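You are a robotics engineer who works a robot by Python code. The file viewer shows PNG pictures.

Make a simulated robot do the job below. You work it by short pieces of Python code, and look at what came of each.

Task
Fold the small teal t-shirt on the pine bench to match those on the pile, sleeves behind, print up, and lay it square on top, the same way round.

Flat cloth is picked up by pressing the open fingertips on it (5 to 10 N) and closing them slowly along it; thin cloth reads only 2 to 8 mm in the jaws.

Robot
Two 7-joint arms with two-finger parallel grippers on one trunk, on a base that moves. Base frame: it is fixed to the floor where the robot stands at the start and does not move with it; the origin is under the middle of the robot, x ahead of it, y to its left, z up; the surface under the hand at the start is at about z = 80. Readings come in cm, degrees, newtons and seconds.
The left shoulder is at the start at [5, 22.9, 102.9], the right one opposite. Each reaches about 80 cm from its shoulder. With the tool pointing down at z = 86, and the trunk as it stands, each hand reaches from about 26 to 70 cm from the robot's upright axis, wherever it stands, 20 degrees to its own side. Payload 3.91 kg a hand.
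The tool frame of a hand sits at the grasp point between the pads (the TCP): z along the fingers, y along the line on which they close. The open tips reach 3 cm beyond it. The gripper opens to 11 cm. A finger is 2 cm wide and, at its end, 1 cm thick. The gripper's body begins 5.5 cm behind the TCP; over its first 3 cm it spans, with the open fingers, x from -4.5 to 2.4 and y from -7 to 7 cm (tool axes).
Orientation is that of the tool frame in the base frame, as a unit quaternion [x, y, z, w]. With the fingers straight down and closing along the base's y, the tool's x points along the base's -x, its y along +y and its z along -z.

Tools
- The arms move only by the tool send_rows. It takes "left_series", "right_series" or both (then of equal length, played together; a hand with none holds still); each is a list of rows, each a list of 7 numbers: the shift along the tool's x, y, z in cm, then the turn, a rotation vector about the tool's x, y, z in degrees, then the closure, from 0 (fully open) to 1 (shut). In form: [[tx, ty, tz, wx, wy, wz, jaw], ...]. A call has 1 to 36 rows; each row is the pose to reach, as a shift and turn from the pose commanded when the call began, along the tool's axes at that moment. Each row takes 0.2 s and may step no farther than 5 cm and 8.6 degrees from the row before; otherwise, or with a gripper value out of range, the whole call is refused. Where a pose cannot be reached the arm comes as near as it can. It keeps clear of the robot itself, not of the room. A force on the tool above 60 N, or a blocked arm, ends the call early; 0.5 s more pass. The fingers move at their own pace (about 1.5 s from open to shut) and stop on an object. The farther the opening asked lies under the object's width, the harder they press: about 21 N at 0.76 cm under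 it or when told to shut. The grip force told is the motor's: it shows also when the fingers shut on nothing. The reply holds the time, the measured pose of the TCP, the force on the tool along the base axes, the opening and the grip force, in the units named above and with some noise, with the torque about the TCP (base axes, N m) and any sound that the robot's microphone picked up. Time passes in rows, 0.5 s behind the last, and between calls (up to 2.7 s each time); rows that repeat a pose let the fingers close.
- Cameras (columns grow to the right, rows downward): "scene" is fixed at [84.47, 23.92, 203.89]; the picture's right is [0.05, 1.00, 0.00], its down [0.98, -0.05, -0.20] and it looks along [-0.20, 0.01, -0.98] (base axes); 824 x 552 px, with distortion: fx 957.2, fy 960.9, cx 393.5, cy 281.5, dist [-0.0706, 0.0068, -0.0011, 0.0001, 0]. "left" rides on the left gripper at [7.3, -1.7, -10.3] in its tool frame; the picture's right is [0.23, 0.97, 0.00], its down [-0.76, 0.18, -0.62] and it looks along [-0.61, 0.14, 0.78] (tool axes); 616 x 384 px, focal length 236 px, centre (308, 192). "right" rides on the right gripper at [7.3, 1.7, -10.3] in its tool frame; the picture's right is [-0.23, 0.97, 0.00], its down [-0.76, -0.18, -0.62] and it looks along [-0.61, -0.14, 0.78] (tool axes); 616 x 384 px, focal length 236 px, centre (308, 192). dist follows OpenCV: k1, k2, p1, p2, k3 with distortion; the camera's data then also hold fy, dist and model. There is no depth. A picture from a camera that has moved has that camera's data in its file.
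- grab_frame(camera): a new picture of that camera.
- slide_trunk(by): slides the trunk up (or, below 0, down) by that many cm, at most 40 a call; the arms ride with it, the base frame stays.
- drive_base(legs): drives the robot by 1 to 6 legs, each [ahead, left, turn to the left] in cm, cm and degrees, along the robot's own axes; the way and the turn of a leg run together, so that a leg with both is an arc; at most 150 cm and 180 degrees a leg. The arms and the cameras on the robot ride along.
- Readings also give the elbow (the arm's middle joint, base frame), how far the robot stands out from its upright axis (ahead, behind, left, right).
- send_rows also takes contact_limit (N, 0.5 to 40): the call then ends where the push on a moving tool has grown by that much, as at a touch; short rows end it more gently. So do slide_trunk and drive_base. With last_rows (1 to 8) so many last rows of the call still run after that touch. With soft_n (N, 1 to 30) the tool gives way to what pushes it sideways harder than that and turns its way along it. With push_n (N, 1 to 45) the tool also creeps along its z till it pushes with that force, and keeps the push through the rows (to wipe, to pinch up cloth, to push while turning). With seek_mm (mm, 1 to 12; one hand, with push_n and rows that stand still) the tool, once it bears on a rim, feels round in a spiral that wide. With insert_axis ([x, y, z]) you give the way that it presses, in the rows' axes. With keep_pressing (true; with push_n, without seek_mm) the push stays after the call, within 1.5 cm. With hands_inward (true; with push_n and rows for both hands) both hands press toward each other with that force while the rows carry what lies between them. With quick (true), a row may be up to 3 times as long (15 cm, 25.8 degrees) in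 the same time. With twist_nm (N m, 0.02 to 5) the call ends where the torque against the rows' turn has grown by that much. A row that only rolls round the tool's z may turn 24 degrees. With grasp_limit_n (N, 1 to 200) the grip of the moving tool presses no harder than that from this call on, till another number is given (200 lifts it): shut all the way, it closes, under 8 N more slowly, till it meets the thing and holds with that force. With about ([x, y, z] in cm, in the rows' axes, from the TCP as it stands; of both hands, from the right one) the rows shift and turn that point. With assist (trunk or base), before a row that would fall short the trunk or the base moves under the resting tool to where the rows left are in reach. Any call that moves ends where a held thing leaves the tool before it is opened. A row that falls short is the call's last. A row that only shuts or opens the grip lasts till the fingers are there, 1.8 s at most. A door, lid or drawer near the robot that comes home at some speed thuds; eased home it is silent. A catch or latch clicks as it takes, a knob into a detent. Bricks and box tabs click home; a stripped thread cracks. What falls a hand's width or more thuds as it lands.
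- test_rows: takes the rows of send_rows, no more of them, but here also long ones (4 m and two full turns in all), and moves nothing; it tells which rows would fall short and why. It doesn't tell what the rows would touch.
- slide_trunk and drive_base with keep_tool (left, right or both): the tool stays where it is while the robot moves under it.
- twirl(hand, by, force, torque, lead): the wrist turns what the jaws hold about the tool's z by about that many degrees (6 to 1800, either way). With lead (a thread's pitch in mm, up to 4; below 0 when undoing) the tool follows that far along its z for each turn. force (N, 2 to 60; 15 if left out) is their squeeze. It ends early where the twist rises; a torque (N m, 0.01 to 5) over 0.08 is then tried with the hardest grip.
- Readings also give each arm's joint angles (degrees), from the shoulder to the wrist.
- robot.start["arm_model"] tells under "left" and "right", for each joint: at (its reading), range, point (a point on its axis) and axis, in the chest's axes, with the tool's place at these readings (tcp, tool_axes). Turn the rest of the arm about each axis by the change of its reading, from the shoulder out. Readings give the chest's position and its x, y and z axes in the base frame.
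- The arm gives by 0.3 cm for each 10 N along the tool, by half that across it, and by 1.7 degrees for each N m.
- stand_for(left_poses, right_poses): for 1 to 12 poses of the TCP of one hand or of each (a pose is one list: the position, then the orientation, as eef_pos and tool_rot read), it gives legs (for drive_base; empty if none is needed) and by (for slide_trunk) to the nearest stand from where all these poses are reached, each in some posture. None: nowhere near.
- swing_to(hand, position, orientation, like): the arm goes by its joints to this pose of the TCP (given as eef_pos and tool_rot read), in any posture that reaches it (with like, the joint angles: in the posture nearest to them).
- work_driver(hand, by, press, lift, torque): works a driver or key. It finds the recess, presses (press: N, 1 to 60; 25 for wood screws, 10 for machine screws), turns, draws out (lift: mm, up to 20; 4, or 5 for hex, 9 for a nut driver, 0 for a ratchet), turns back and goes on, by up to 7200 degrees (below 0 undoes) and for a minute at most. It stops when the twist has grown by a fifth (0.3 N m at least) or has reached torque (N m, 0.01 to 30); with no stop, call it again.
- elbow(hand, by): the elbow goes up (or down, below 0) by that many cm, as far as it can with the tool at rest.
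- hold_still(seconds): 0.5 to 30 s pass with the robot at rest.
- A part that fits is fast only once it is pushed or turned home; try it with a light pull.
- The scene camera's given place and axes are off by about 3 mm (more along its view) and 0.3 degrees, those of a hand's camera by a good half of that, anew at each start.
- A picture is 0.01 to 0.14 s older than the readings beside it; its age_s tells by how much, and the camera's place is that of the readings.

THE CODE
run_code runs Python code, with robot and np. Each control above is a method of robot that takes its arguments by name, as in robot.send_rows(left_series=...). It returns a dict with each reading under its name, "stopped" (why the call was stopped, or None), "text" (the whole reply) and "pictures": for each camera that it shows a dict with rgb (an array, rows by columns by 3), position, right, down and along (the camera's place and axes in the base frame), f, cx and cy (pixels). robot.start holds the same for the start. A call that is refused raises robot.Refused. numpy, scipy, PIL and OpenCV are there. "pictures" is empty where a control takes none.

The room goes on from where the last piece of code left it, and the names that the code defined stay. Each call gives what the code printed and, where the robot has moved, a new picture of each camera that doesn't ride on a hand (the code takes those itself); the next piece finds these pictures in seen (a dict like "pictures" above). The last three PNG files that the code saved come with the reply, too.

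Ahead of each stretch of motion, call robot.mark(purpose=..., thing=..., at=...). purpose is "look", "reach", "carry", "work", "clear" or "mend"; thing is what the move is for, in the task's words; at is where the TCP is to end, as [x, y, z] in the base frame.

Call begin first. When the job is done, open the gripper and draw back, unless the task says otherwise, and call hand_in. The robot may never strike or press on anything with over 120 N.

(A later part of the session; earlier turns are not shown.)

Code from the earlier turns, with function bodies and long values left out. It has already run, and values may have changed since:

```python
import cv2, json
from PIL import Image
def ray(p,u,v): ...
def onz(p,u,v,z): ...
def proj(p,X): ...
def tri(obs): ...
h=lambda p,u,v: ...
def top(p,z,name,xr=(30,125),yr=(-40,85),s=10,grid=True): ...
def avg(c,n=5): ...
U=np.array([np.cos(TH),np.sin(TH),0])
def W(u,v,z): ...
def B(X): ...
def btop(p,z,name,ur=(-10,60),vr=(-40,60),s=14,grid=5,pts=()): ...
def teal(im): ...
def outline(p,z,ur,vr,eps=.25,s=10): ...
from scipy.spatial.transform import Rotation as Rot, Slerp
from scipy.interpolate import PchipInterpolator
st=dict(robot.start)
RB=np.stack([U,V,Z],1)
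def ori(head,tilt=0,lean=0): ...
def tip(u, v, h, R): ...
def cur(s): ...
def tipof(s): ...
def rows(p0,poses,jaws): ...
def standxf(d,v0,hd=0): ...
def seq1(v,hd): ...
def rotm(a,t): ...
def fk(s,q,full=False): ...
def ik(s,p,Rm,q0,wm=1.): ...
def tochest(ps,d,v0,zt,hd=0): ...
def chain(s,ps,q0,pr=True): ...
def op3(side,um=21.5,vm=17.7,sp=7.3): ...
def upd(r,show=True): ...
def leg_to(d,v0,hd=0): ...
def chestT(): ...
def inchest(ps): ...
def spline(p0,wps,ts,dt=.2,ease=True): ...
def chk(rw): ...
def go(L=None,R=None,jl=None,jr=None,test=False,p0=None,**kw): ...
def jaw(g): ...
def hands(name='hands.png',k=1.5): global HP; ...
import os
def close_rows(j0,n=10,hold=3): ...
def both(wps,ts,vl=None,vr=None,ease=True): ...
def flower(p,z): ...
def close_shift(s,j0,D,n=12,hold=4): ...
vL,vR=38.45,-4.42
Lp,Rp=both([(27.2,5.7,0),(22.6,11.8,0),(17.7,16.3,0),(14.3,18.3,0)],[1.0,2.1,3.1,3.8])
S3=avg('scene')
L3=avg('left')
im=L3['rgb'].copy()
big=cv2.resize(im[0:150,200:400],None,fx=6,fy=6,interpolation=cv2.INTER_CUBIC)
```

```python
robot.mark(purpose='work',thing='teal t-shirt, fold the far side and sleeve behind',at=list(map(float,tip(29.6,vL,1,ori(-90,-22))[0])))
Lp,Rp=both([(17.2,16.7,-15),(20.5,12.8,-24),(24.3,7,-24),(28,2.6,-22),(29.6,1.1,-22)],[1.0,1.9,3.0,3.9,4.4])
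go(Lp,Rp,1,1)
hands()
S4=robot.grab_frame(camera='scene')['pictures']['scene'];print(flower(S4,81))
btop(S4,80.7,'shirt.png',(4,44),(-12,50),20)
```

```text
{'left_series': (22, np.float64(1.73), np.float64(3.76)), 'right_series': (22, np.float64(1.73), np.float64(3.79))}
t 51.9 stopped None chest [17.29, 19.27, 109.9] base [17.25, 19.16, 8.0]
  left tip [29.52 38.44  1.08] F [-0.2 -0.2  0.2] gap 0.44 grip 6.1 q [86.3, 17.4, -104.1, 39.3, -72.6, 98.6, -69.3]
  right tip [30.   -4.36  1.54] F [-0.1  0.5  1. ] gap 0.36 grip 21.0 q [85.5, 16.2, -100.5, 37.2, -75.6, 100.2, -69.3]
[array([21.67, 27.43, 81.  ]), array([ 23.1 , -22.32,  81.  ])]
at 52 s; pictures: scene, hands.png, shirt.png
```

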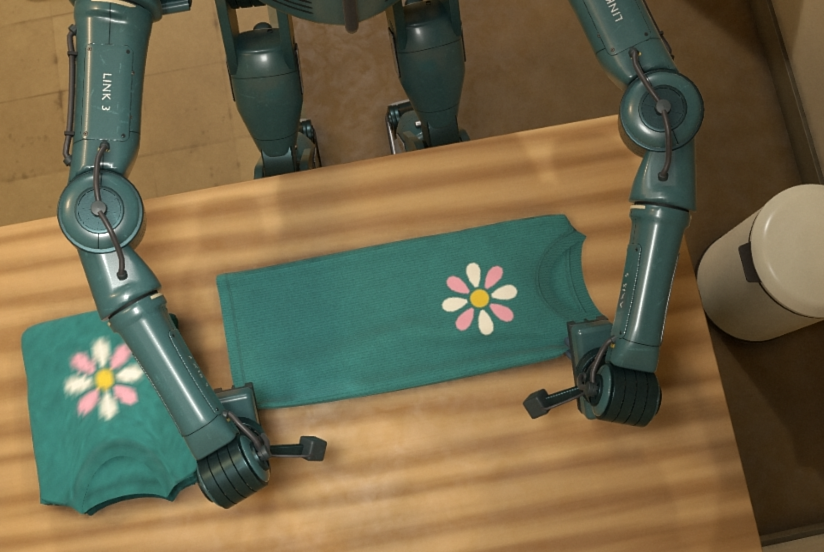

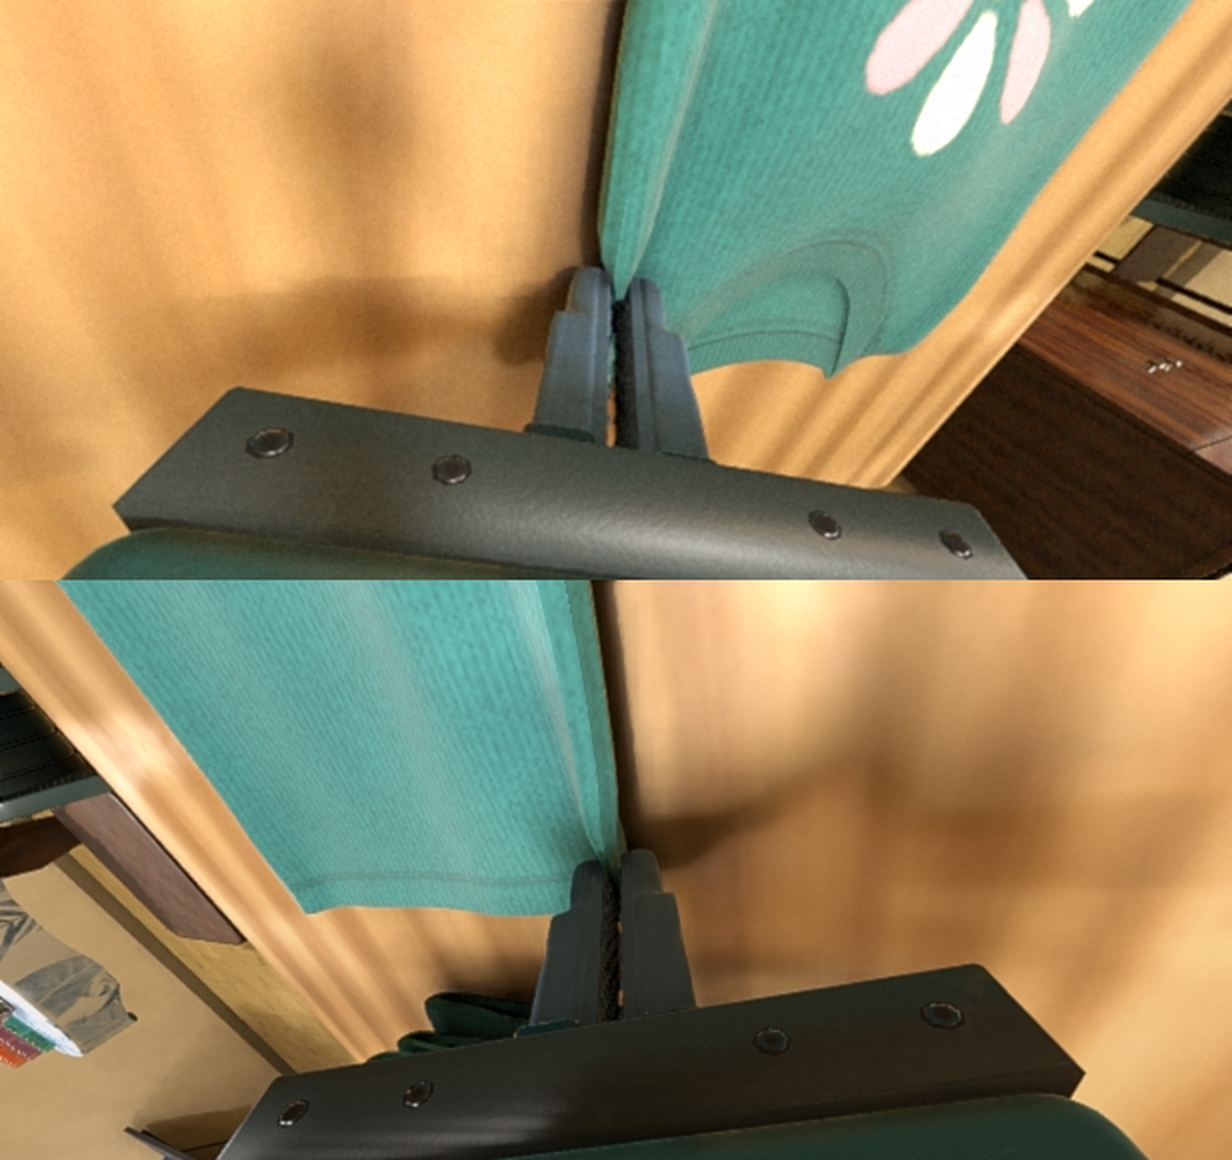

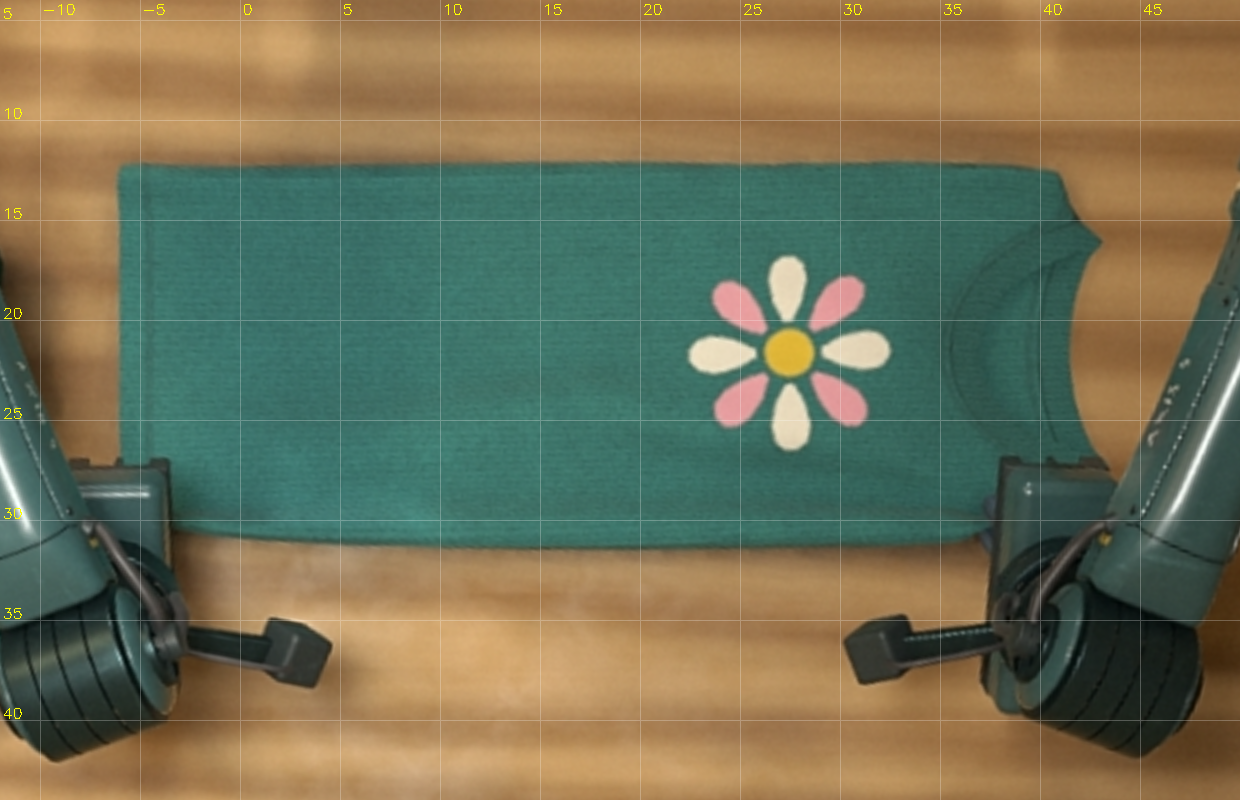

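```python
vm=17.7;uN,uFar=14.1,29.6;LN=6
j3=jaw(5.4)
Lw=[tip(29.5,vL,1.1,ori(-90,-22)),tip(29.7,vL,1.5,ori(-90,-22)),tip(30.8,vL,4.3,ori(-90,-19)),tip(28.5,37,7.5,ori(-82,-12)),tip(17,28,8,ori(-40,0)),tip(uN,19,5.5,ori(-6,LN)),tip(uN,vm,3.2,ori(0,LN))]
Rw=[tip(29.95,vR,1.55,ori(90,-22)),tip(30.15,vR,1.95,ori(90,-22)),tip(31.25,vR,4.75,ori(90,-19)),tip(30.5,-3,7.9,ori(82,-14)),tip(30,6.5,8.4,ori(40,-8)),tip(uFar+.3,16,5.9,ori(6,-LN)),tip(uFar+.3,vm,3.65,ori(0,-LN))]
ts=[.6,1.0,1.8,2.4,3.6,4.6,5.2]
Lp=spline(cur('left'),Lw,ts,ease=False);Rp=spline(cur('right'),Rw,ts,ease=False)
go(Lp,Rp,j3,j3,test=True)
def pair(u,v,h,yaw,tilt,half=(uFar-uN)/2,dR=(.3,0,.45)):
    out=[]
    for sg in(-1,1):
        Ry=Rot.from_matrix(RB)*Rot.from_rotvec([0,-tilt,0],degrees=True)*Rot.from_rotvec([0,0,yaw],degrees=True)*Rot.from_matrix(RB).inv()
        o=np.array([np.cos(np.radians(yaw)),np.sin(np.radians(yaw)),0])*sg*half+(np.array(dR) if sg>0 else 0)
        out.append(tip(u+o[0],v+o[1],h+o[2],Ry*ori(0,-sg*LN)))
    return out
um=(uN+uFar)/2
lift=[pair(um,vm,0,0,0),pair(um,vm,12,0,0),pair(um-.5,vm,21,-4,0),pair(um,vm,28,-35,3),pair(26,vm,31,-70,8),pair(30,vm,31,-90,15)]
for d in(29,32):
    xf=standxf(d,-21.3)
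    lay=[pair(38,-21.3,29,-90,25),pair(28,-21.3,17,-90,35),pair(17,-21.3,6.5,-90,40),pair(14,-21.3,10,-90,35)]
    Lt=[Lw[4],Lw[6]]+[p[0] for p in lift]+xf([p[0] for p in lay]);Rt=[Rw[4],Rw[6]]+[p[1] for p in lift]+xf([p[1] for p in lay])
    go(Lt,Rt,j3,j3,test=True)
```

```text
{'left_series': (26, np.float64(2.99), np.float64(7.27)), 'right_series': (26, np.float64(2.27), np.float64(7.07))}
TEST: every row is in reach
{'left_series': (12, np.float64(18.61), np.float64(54.64)), 'right_series': (12, np.float64(16.11), np.float64(51.84))}
TEST: every row is in reach
{'left_series': (12, np.float64(18.61), np.float64(54.64)), 'right_series': (12, np.float64(16.11), np.float64(51.84))}
TEST: every row is in reach
at 52 s; pictures: scene
```

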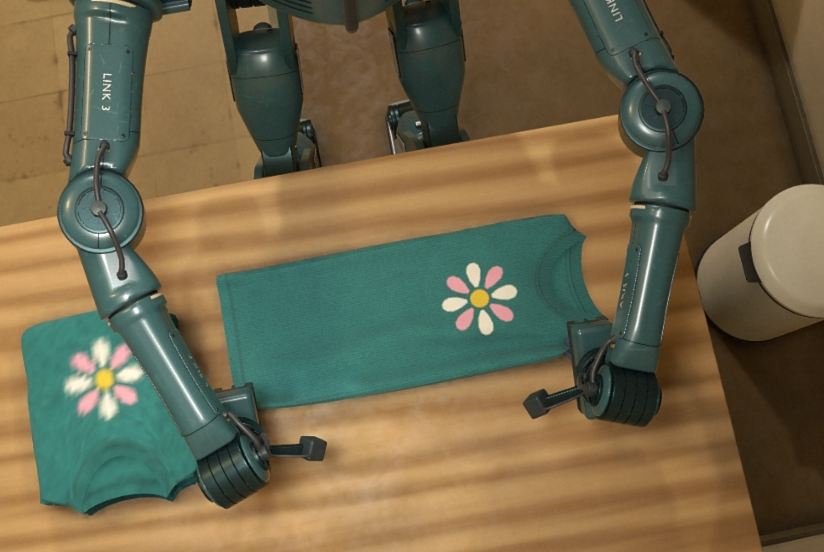

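```python
robot.mark(purpose='clear',thing='teal t-shirt',at=list(map(float,Lp[9][0])))
go(Lp[:10],Rp[:10],jaw(2.4),jaw(2.4))
S5=robot.grab_frame(camera='scene')['pictures']['scene']
robot.mark(purpose='reach',thing='teal t-shirt, both edges at mid-length',at=list(map(float,pair(um,vm,0,0,0)[0][0])))
go(Lp[10:],Rp[10:],j3,j3)
hands()
print(flower(S5,81))
btop(S5,80.7,'shirt.png',(4,44),(-12,50),20)
```

```text
{'left_series': (10, np.float64(1.32), np.float64(3.54)), 'right_series': (10, np.float64(1.23), np.float64(3.14))}
t 54.3 stopped None chest [17.3, 19.27, 109.89] base [17.25, 19.16, 8.0]
  left tip [30.35 38.26  5.42] F [-0.3  0.  -0.1] gap 2.44 grip 0.0 q [91.9, 22.6, -102.8, 49.9, -73.4, 96.5, -60.8]
  right tip [31.12 -4.27  5.95] F [0.2 0.6 0.6] gap 2.37 grip 0.1 q [90.5, 20.0, -99.1, 44.5, -75.8, 99.5, -63.1]
{'left_series': (16, np.float64(2.99), np.float64(7.27)), 'right_series': (16, np.float64(2.27), np.float64(7.07))}
t 57.9 stopped None chest [17.29, 19.26, 109.84] base [17.25, 19.16, 8.0]
  left tip [14.12 17.75  3.28] F [-0.4  0.2  0.9] gap 5.43 grip 0.1 q [100.1, 15.7, -109.1, 107.7, -91.7, 71.6, 91.4]
  right tip [29.84 17.74  3.64] F [0.2 0.4 0.6] gap 5.36 grip 0.0 q [91.1, -2.7, -104.1, 45.5, -74.8, 84.9, 46.5]
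[array([21.53, 27.36, 81.  ]), array([ 23.1 , -22.32,  81.  ])]
at 58 s; pictures: scene, hands.png, shirt.png
```

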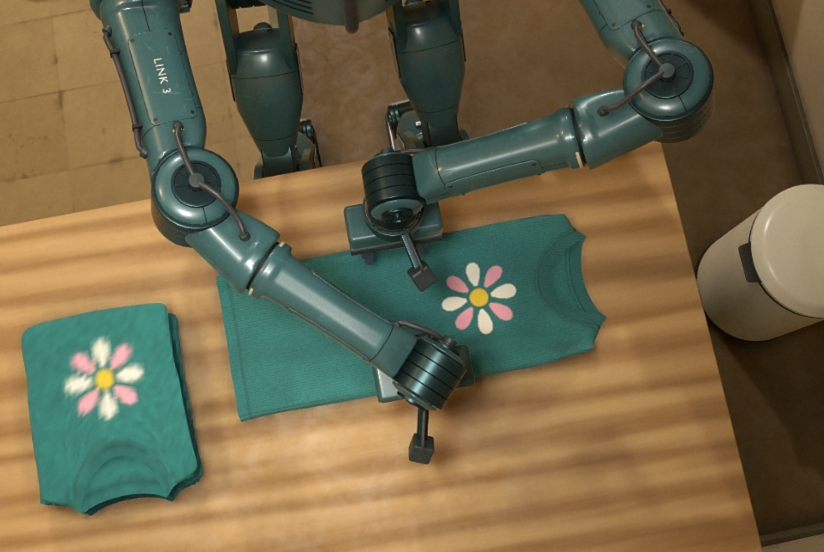

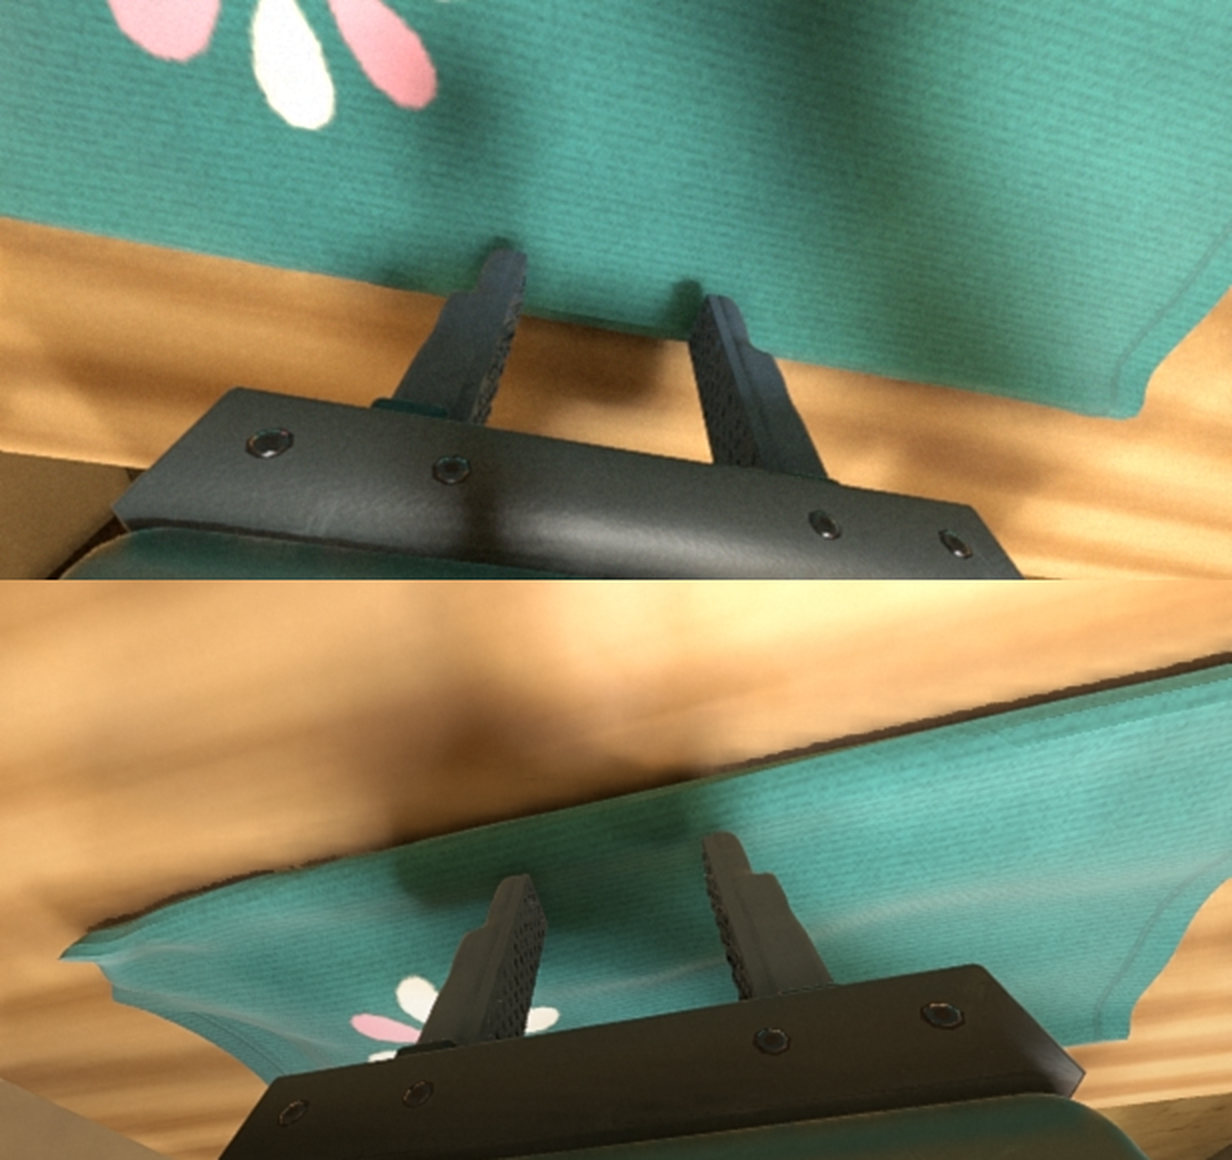

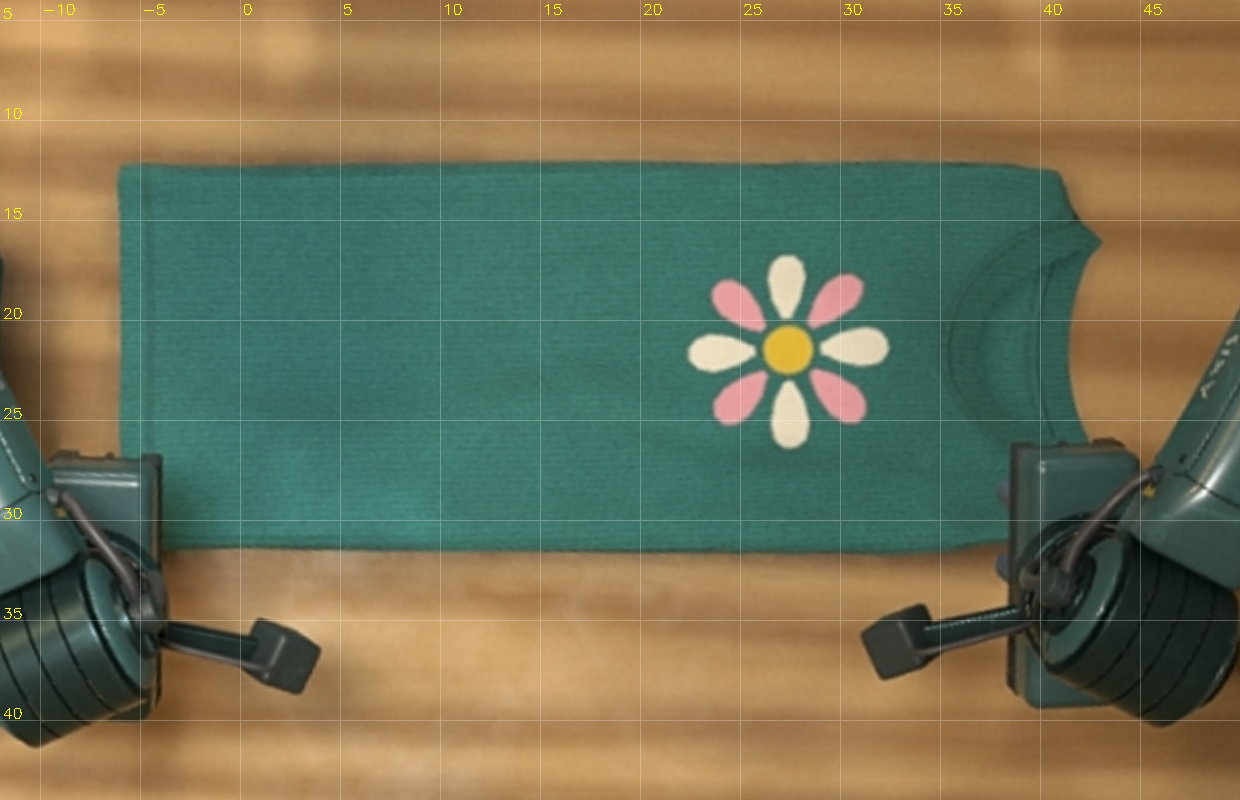

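```python
btop(HP['left'],81.0,'hl.png',(8,36),(-8,45),24,grid=2,pts=[tipof('left')[:2]])
btop(HP['right'],81.0,'hr.png',(14,38),(-8,45),24,grid=2,pts=[tipof('right')[:2]])
a=np.vstack([np.array(Image.open('hl.png')),np.array(Image.open('hr.png'))]);Image.fromarray(a).save('h.png')
os.remove('hl.png');os.remove('hr.png')
```

```text
at 58 s; pictures: h.png
```

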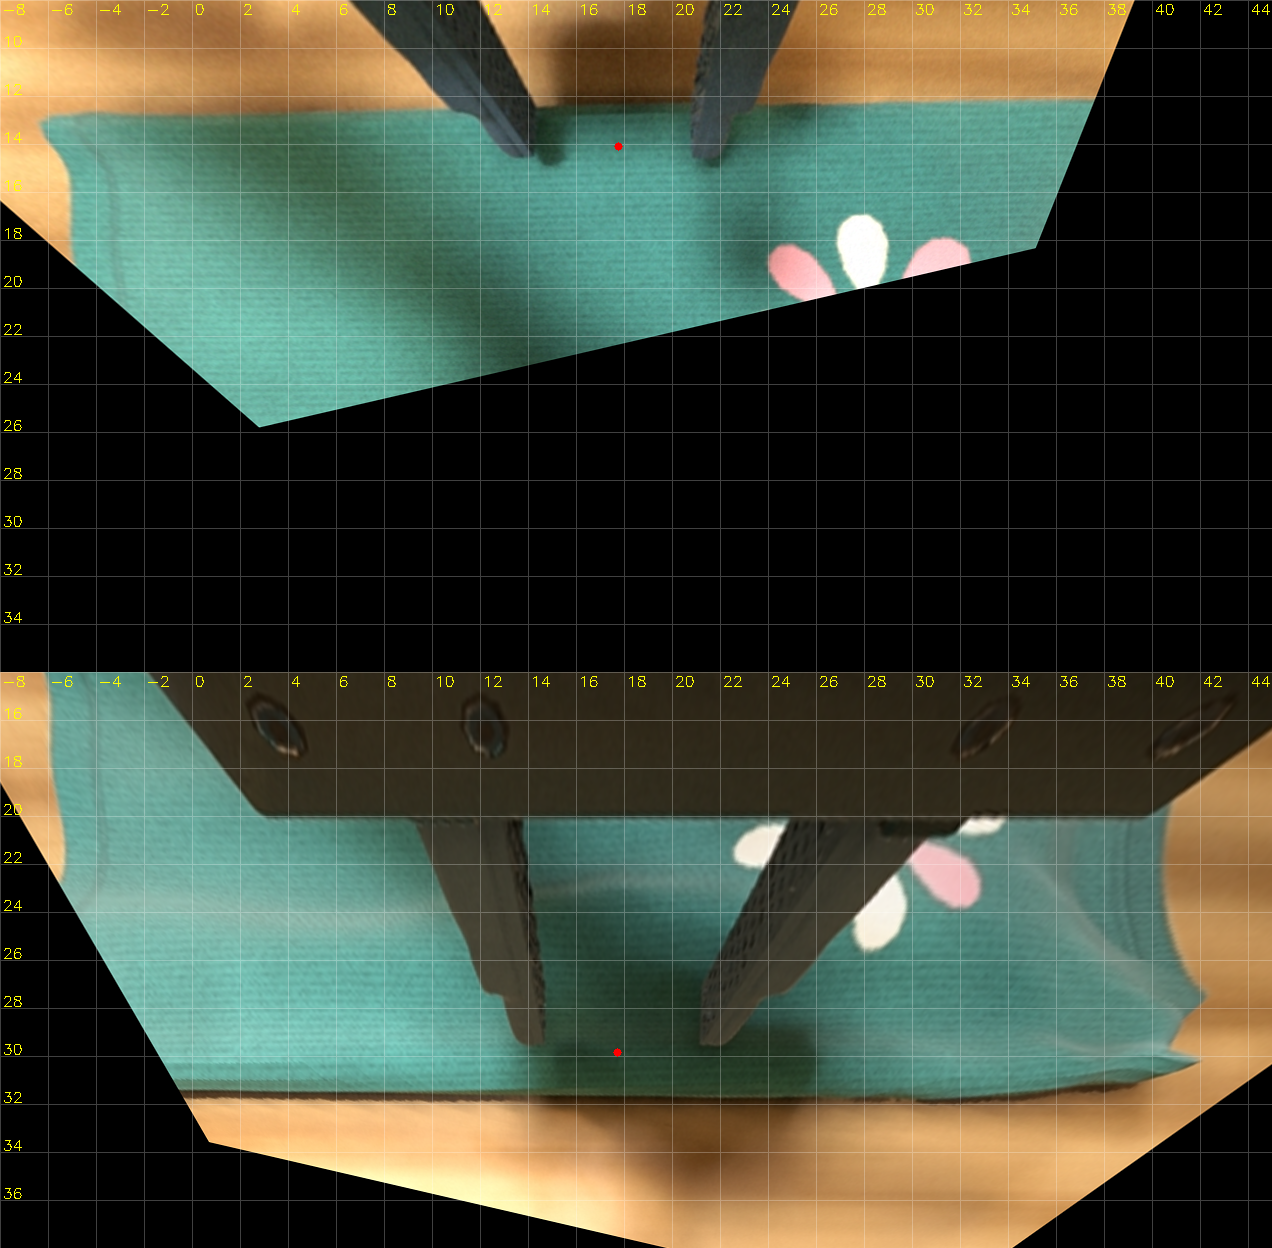

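```python
Lp=spline(cur('left'),[tip(14.35,17.85,1.0,ori(0,LN))],[.8],ease=False);Rp=spline(cur('right'),[tip(29.7,18.0,1.45,ori(0,-LN))],[.8],ease=False)
Lp+=[Lp[-1]]*5;Rp+=[Rp[-1]]*5
r=go(Lp,Rp,j3,j3,push_n=8,keep_pressing=True)
fz=[st[s+'_ft_force'][2] for s in('left','right')];print(fz)
if min(fz)>5:
    upd(robot.send_rows(left_series=close_shift('left',j3,-.12*U,n=15),right_series=close_shift('right',j3,.12*U,n=15),push_n=8))
hands()
```

```text
{'left_series': (9, np.float64(0.57), np.float64(0.07)), 'right_series': (9, np.float64(0.55), np.float64(0.06))}
t 59.8 stopped None chest [17.19, 19.24, 109.85] base [17.25, 19.16, 8.0]
  left tip [14.36 17.81  0.31] F [-1.9  1.4  8.2] gap 5.43 grip 0.0 q [96.7, 14.7, -111.4, 105.8, -95.0, 69.7, 91.9]
  right tip [29.7  18.04  0.73] F [-0.6  0.1  7.5] gap 5.33 grip 0.2 q [88.1, -3.7, -105.1, 43.9, -76.0, 82.3, 46.5]
[8.2, 7.5]
t 71.1 stopped None chest [17.21, 19.24, 109.86] base [17.25, 19.16, 8.0]
  left tip [14.33 17.78  0.33] F [1.  0.7 6.6] gap 0.81 grip 12.3 q [96.6, 15.0, -111.2, 106.1, -95.5, 69.6, 92.1]
  right tip [29.75 18.04  0.71] F [-0.6 -0.   9.1] gap 0.78 grip 10.9 q [88.0, -4.0, -105.1, 43.4, -76.1, 82.5, 46.3]
at 71 s; pictures: scene, hands.png
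```

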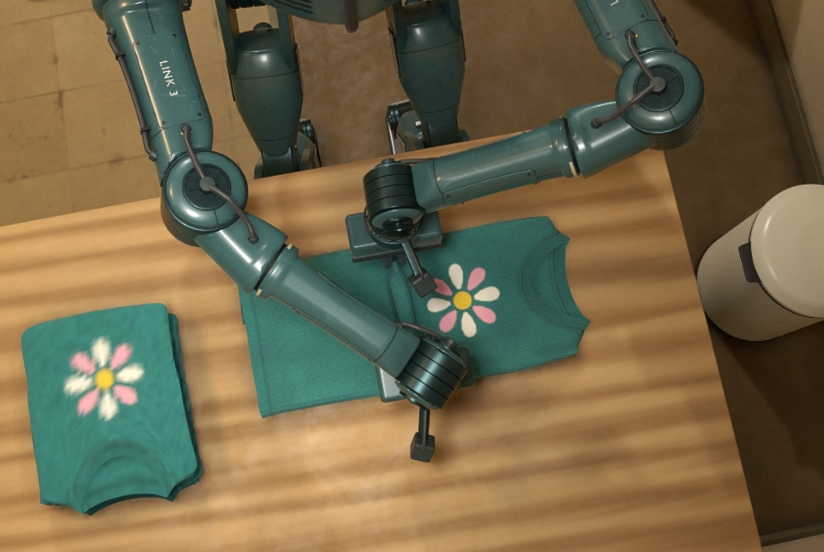

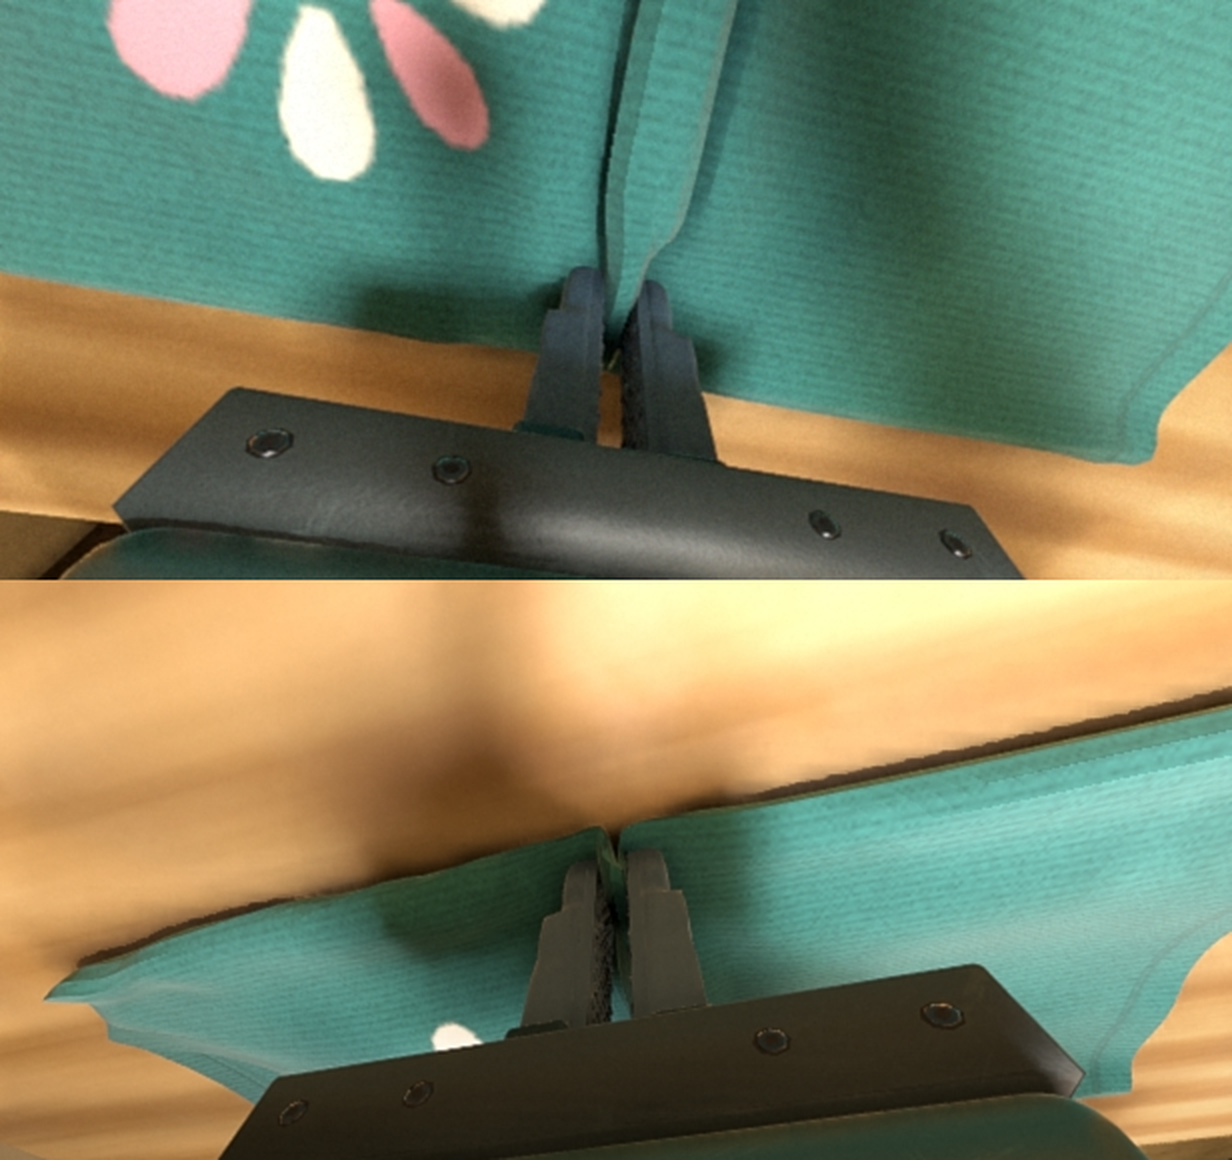

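```python
def pairpath(wps,ts,ease=True,half=7.68,dR=(0,0,.4)):
    T=np.r_[0,ts];n=int(round(T[-1]/.2));t=np.arange(1,n+1)*.2;t[-1]=T[-1]
    if ease:
        a=t/T[-1];e=.15;v_=1/(1-e)
        t=T[-1]*np.where(a<e,v_*a*a/(2*e),np.where(a>1-e,1-v_*(1-a)**2/(2*e),v_*(a-e/2)))
    X=PchipInterpolator(T,np.array(wps,float))(t)
    ps=[pair(*x,half=half,dR=dR) for x in X]
    return [p[0] for p in ps],[p[1] for p in ps]
wps=[(22.04,17.9,.4,1,0),(22.04,17.9,12,1,0),(21.8,17.9,21.5,0,0),(24,17.8,28,-28,4),(33,17,31.3,-68,13),(42,16.8,31.5,-90,22)]
Lp,Rp=pairpath(wps,[1.5,2.8,4.1,5.7,7.2])
robot.mark(purpose='work',thing='teal t-shirt, fold it in half with the print outside',at=list(map(float,Lp[-1][0])))
go(Lp,Rp,1,1)
hands()
```

```text
{'left_series': (36, np.float64(2.24), np.float64(6.68)), 'right_series': (36, np.float64(1.83), np.float64(6.68))}
t 78.9 stopped None chest [17.31, 19.27, 110.01] base [17.25, 19.15, 8.0]
  left tip [42.05 24.39 31.13] F [-0.4  0.2 -0.6] gap 0.75 grip 11.3 q [110.5, 3.2, -86.1, 32.2, -88.8, 88.0, -61.0]
  right tip [42.1   9.11 31.53] F [-0.1 -0.2 -0.7] gap 0.73 grip 9.8 q [114.8, 2.5, -100.7, 30.9, -74.1, 84.3, 117.2]
at 79 s; pictures: scene, hands.png
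```

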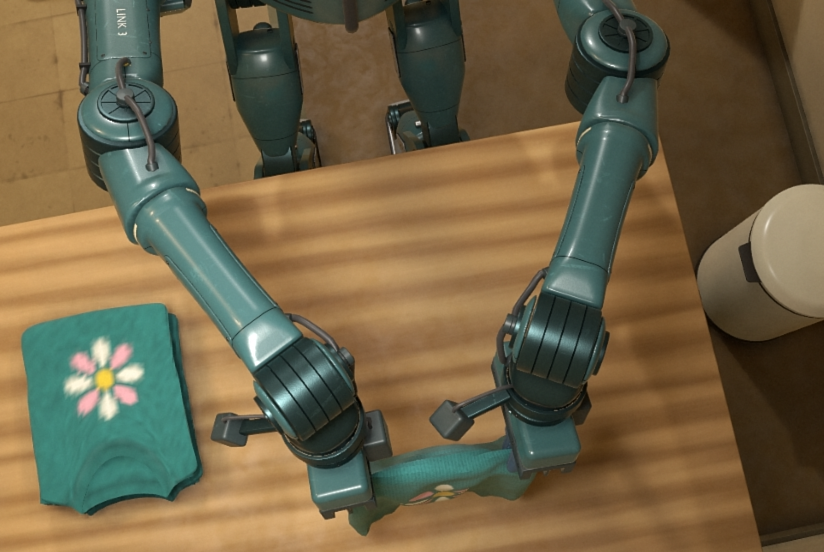

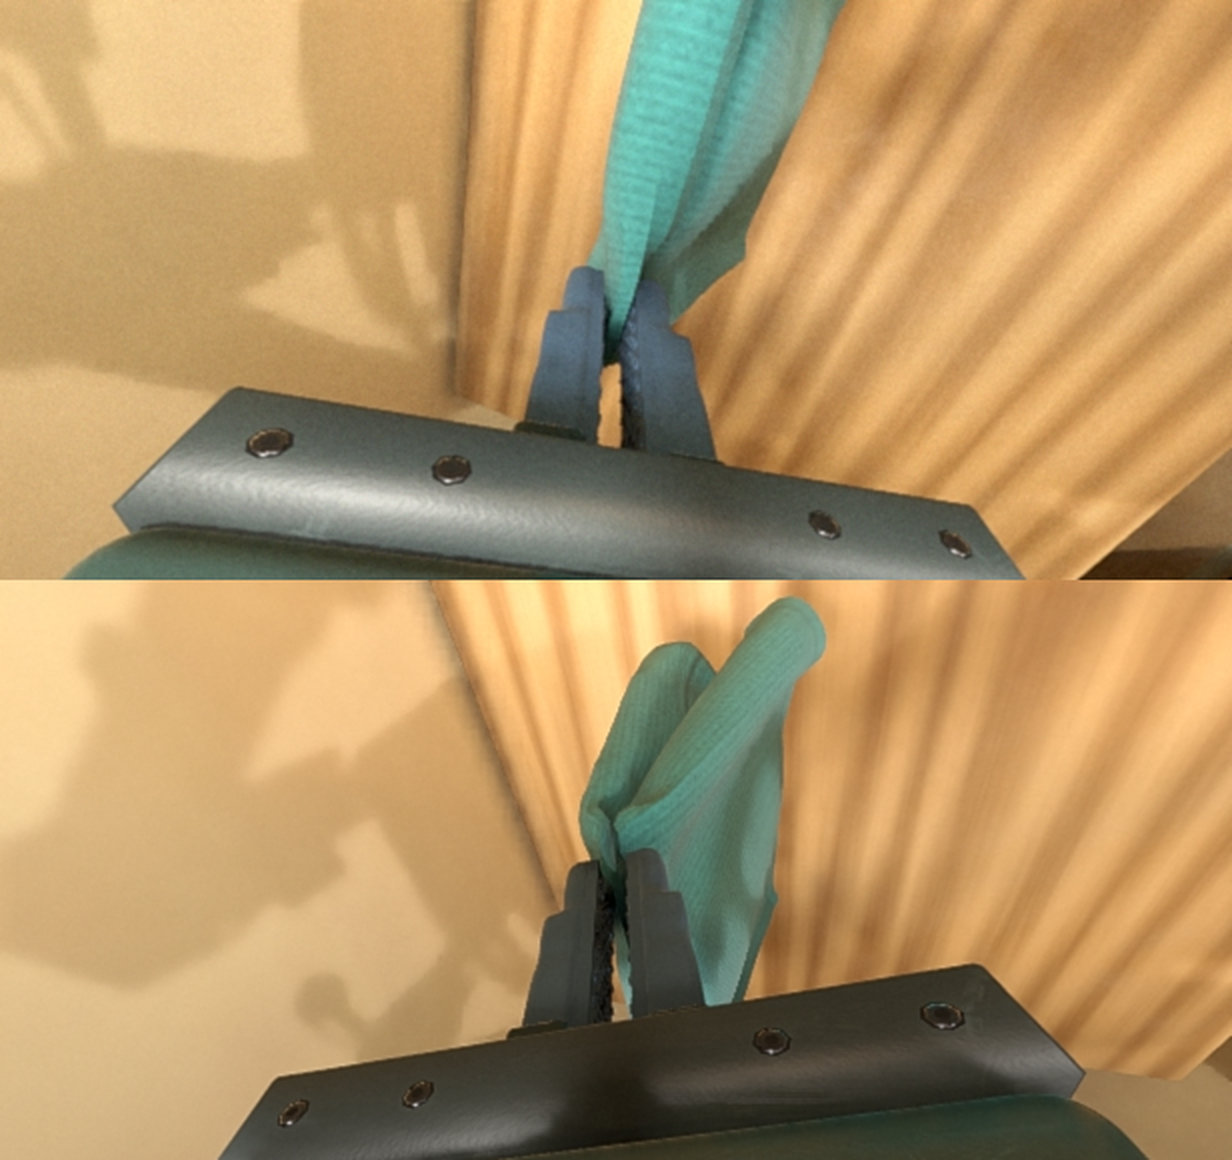

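```python
S6=avg('scene',3);L6=avg('left',3);R6=avg('right',3)
Image.fromarray(S6['rgb'][400:552,300:600]).resize((1500,760),Image.LANCZOS).save('z.png')
a=np.hstack([cv2.resize(L6['rgb'][0:230,250:450],None,fx=4,fy=4,interpolation=cv2.INTER_CUBIC),cv2.resize(R6['rgb'][0:230,250:450],None,fx=4,fy=4,interpolation=cv2.INTER_CUBIC)])
Image.fromarray(a).save('h.png')
X,e=tri([h(L6,746,259),h(R6,777,896-580)]);print(B(X),e)
for hh in(8,10,12): print(hh,B(onz(R6,405,25,80+hh)).round(1),B(onz(R6,338,35,80+hh)).round(1),B(onz(S6,363,536,80+hh)).round(1),B(onz(S6,518,500,80+hh)).round(1))
```

```text
[39.65124559 26.48970738 89.83      ] [np.float64(0.17), np.float64(0.17)]
8 [38.4  8.4 88. ] [46.5  8.2 88. ] [48.1  7.4 88. ] [47.5 26.2 88. ]
10 [38.3  7.9 90. ] [45.9  7.8 90. ] [48.   7.5 90. ] [47.4 26.  90. ]
12 [38.1  7.4 92. ] [45.3  7.3 92. ] [47.9  7.6 92. ] [47.3 25.7 92. ]
at 80 s; pictures: z.png, h.png
```

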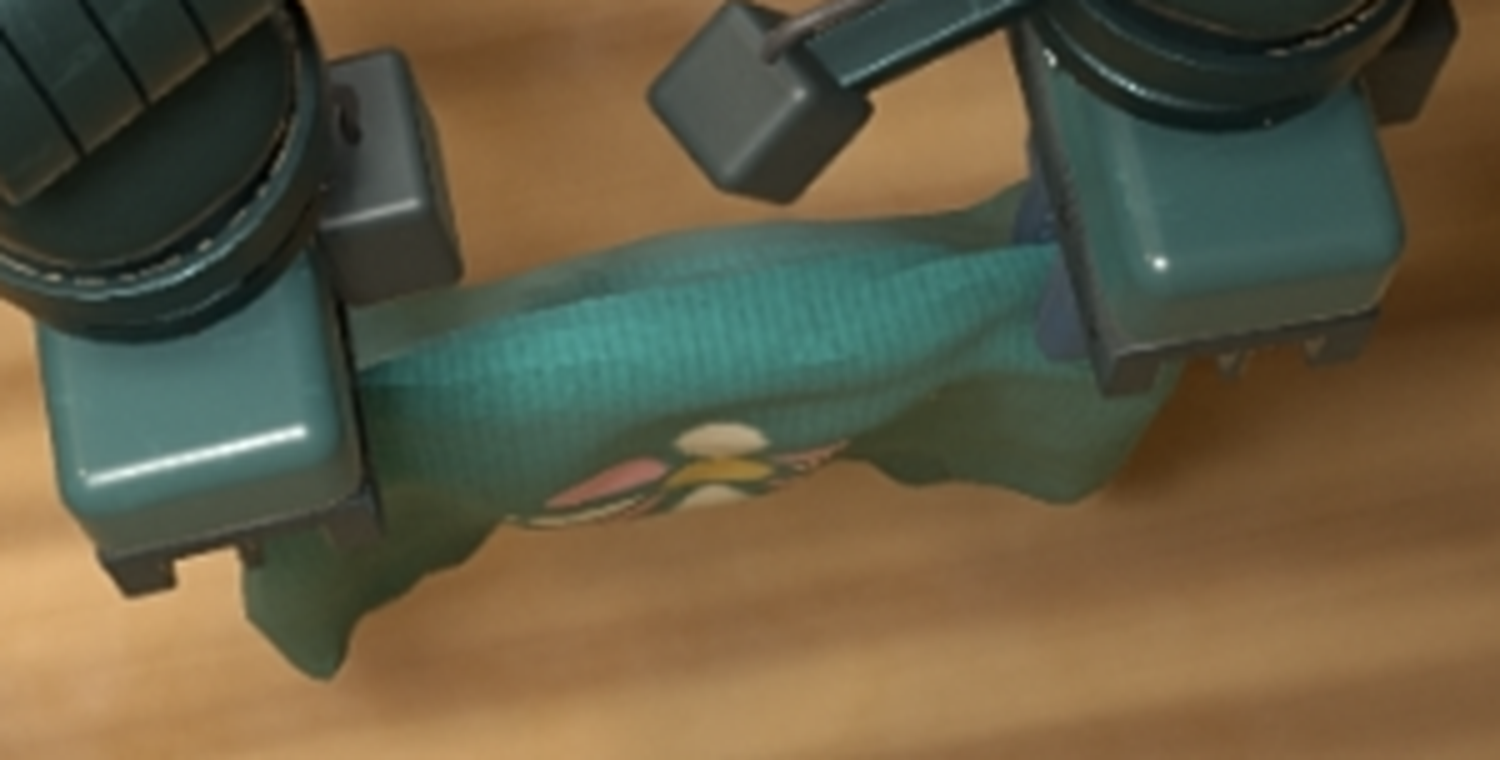

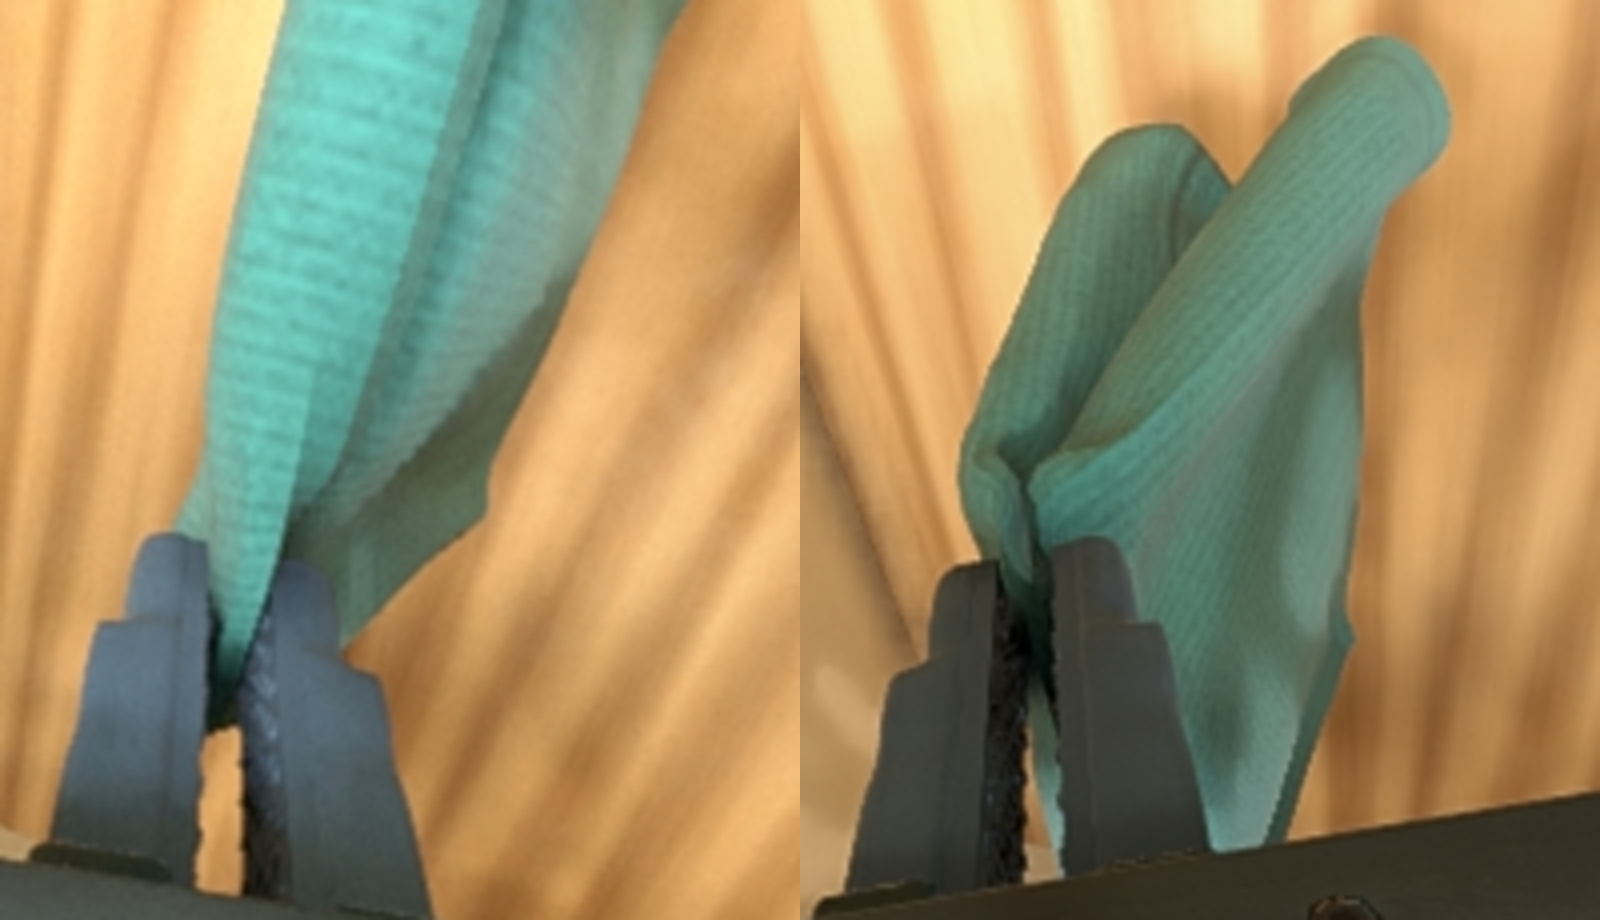

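```python
for d in(26,27,28,29):
    xf=standxf(d,-21.5)
    lay=[pair(u,-21.5,h_,-90,t,half=7.68,dR=(0,0,.4)) for u,h_,t in[(44.5,28,33),(44,24.8,35),(36,23.3,36),(27,15.5,38),(19.5,8.3,40),(16.6,6.4,40),(13.8,9.5,34),(13,16,25)]]
    print(d);go(xf([p[0] for p in lay]),xf([p[1] for p in lay]),1,1,test=True)
```

```text
26
{'left_series': (8, np.float64(12.01), np.float64(11.22)), 'right_series': (8, np.float64(12.01), np.float64(11.14))}
TEST: right hand would fall short: row 8 (row 8: joint 6, 7 at its end (1 is at the shoulder); short by 1.0 cm and 1.0 degrees; another posture of the arm reaches the last pose; with assist the robot looks for a place from which the rows are in reach)
27
{'left_series': (8, np.float64(12.01), np.float64(11.22)), 'right_series': (8, np.float64(12.01), np.float64(11.14))}
TEST: every row is in reach
28
{'left_series': (8, np.float64(12.01), np.float64(11.22)), 'right_series': (8, np.float64(12.01), np.float64(11.14))}
TEST: every row is in reach
29
{'left_series': (8, np.float64(12.01), np.float64(11.22)), 'right_series': (8, np.float64(12.01), np.float64(11.14))}
TEST: every row is in reach
at 80 s; pictures: scene
```

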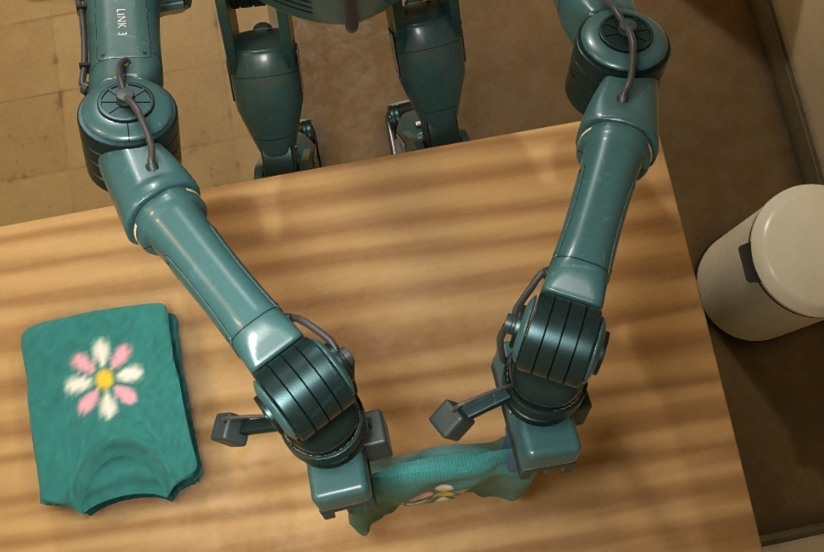

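```python
lg=leg_to(28,-21.5);print(lg)
robot.mark(purpose='carry',thing='folded teal t-shirt, to the pile',at=list(map(float,pair(39.3,-21.5,31.2,-90,22)[0][0])))
upd(robot.drive_base(legs=[lg]))
print(B(st['chest position']),st['chest axes'])
hands()
```

```text
[-2.7373863119991553, -38.23846613626189, -0.06705851358957766]
t 83.5 stopped None chest [19.82, -18.8, 110.01] base [19.8, -18.96, 7.9]
  left tip [ 39.31 -13.44  31.14] F [-0.3 -0.2 -0.5] gap 0.75 grip 11.5 q [110.5, 3.3, -86.0, 32.3, -88.7, 88.0, -61.4]
  right tip [ 39.41 -28.71  31.53] F [-0.1  0.  -1. ] gap 0.73 grip 9.8 q [114.8, 2.5, -100.7, 31.0, -74.1, 84.3, 117.2]
[-27.96955601 -21.31802935 110.01      ] [[0.9901, 0.14, -0.0002], [-0.14, 0.9901, -0.0004], [0.0001, 0.0004, 1.0]]
at 84 s; pictures: scene, hands.png
```

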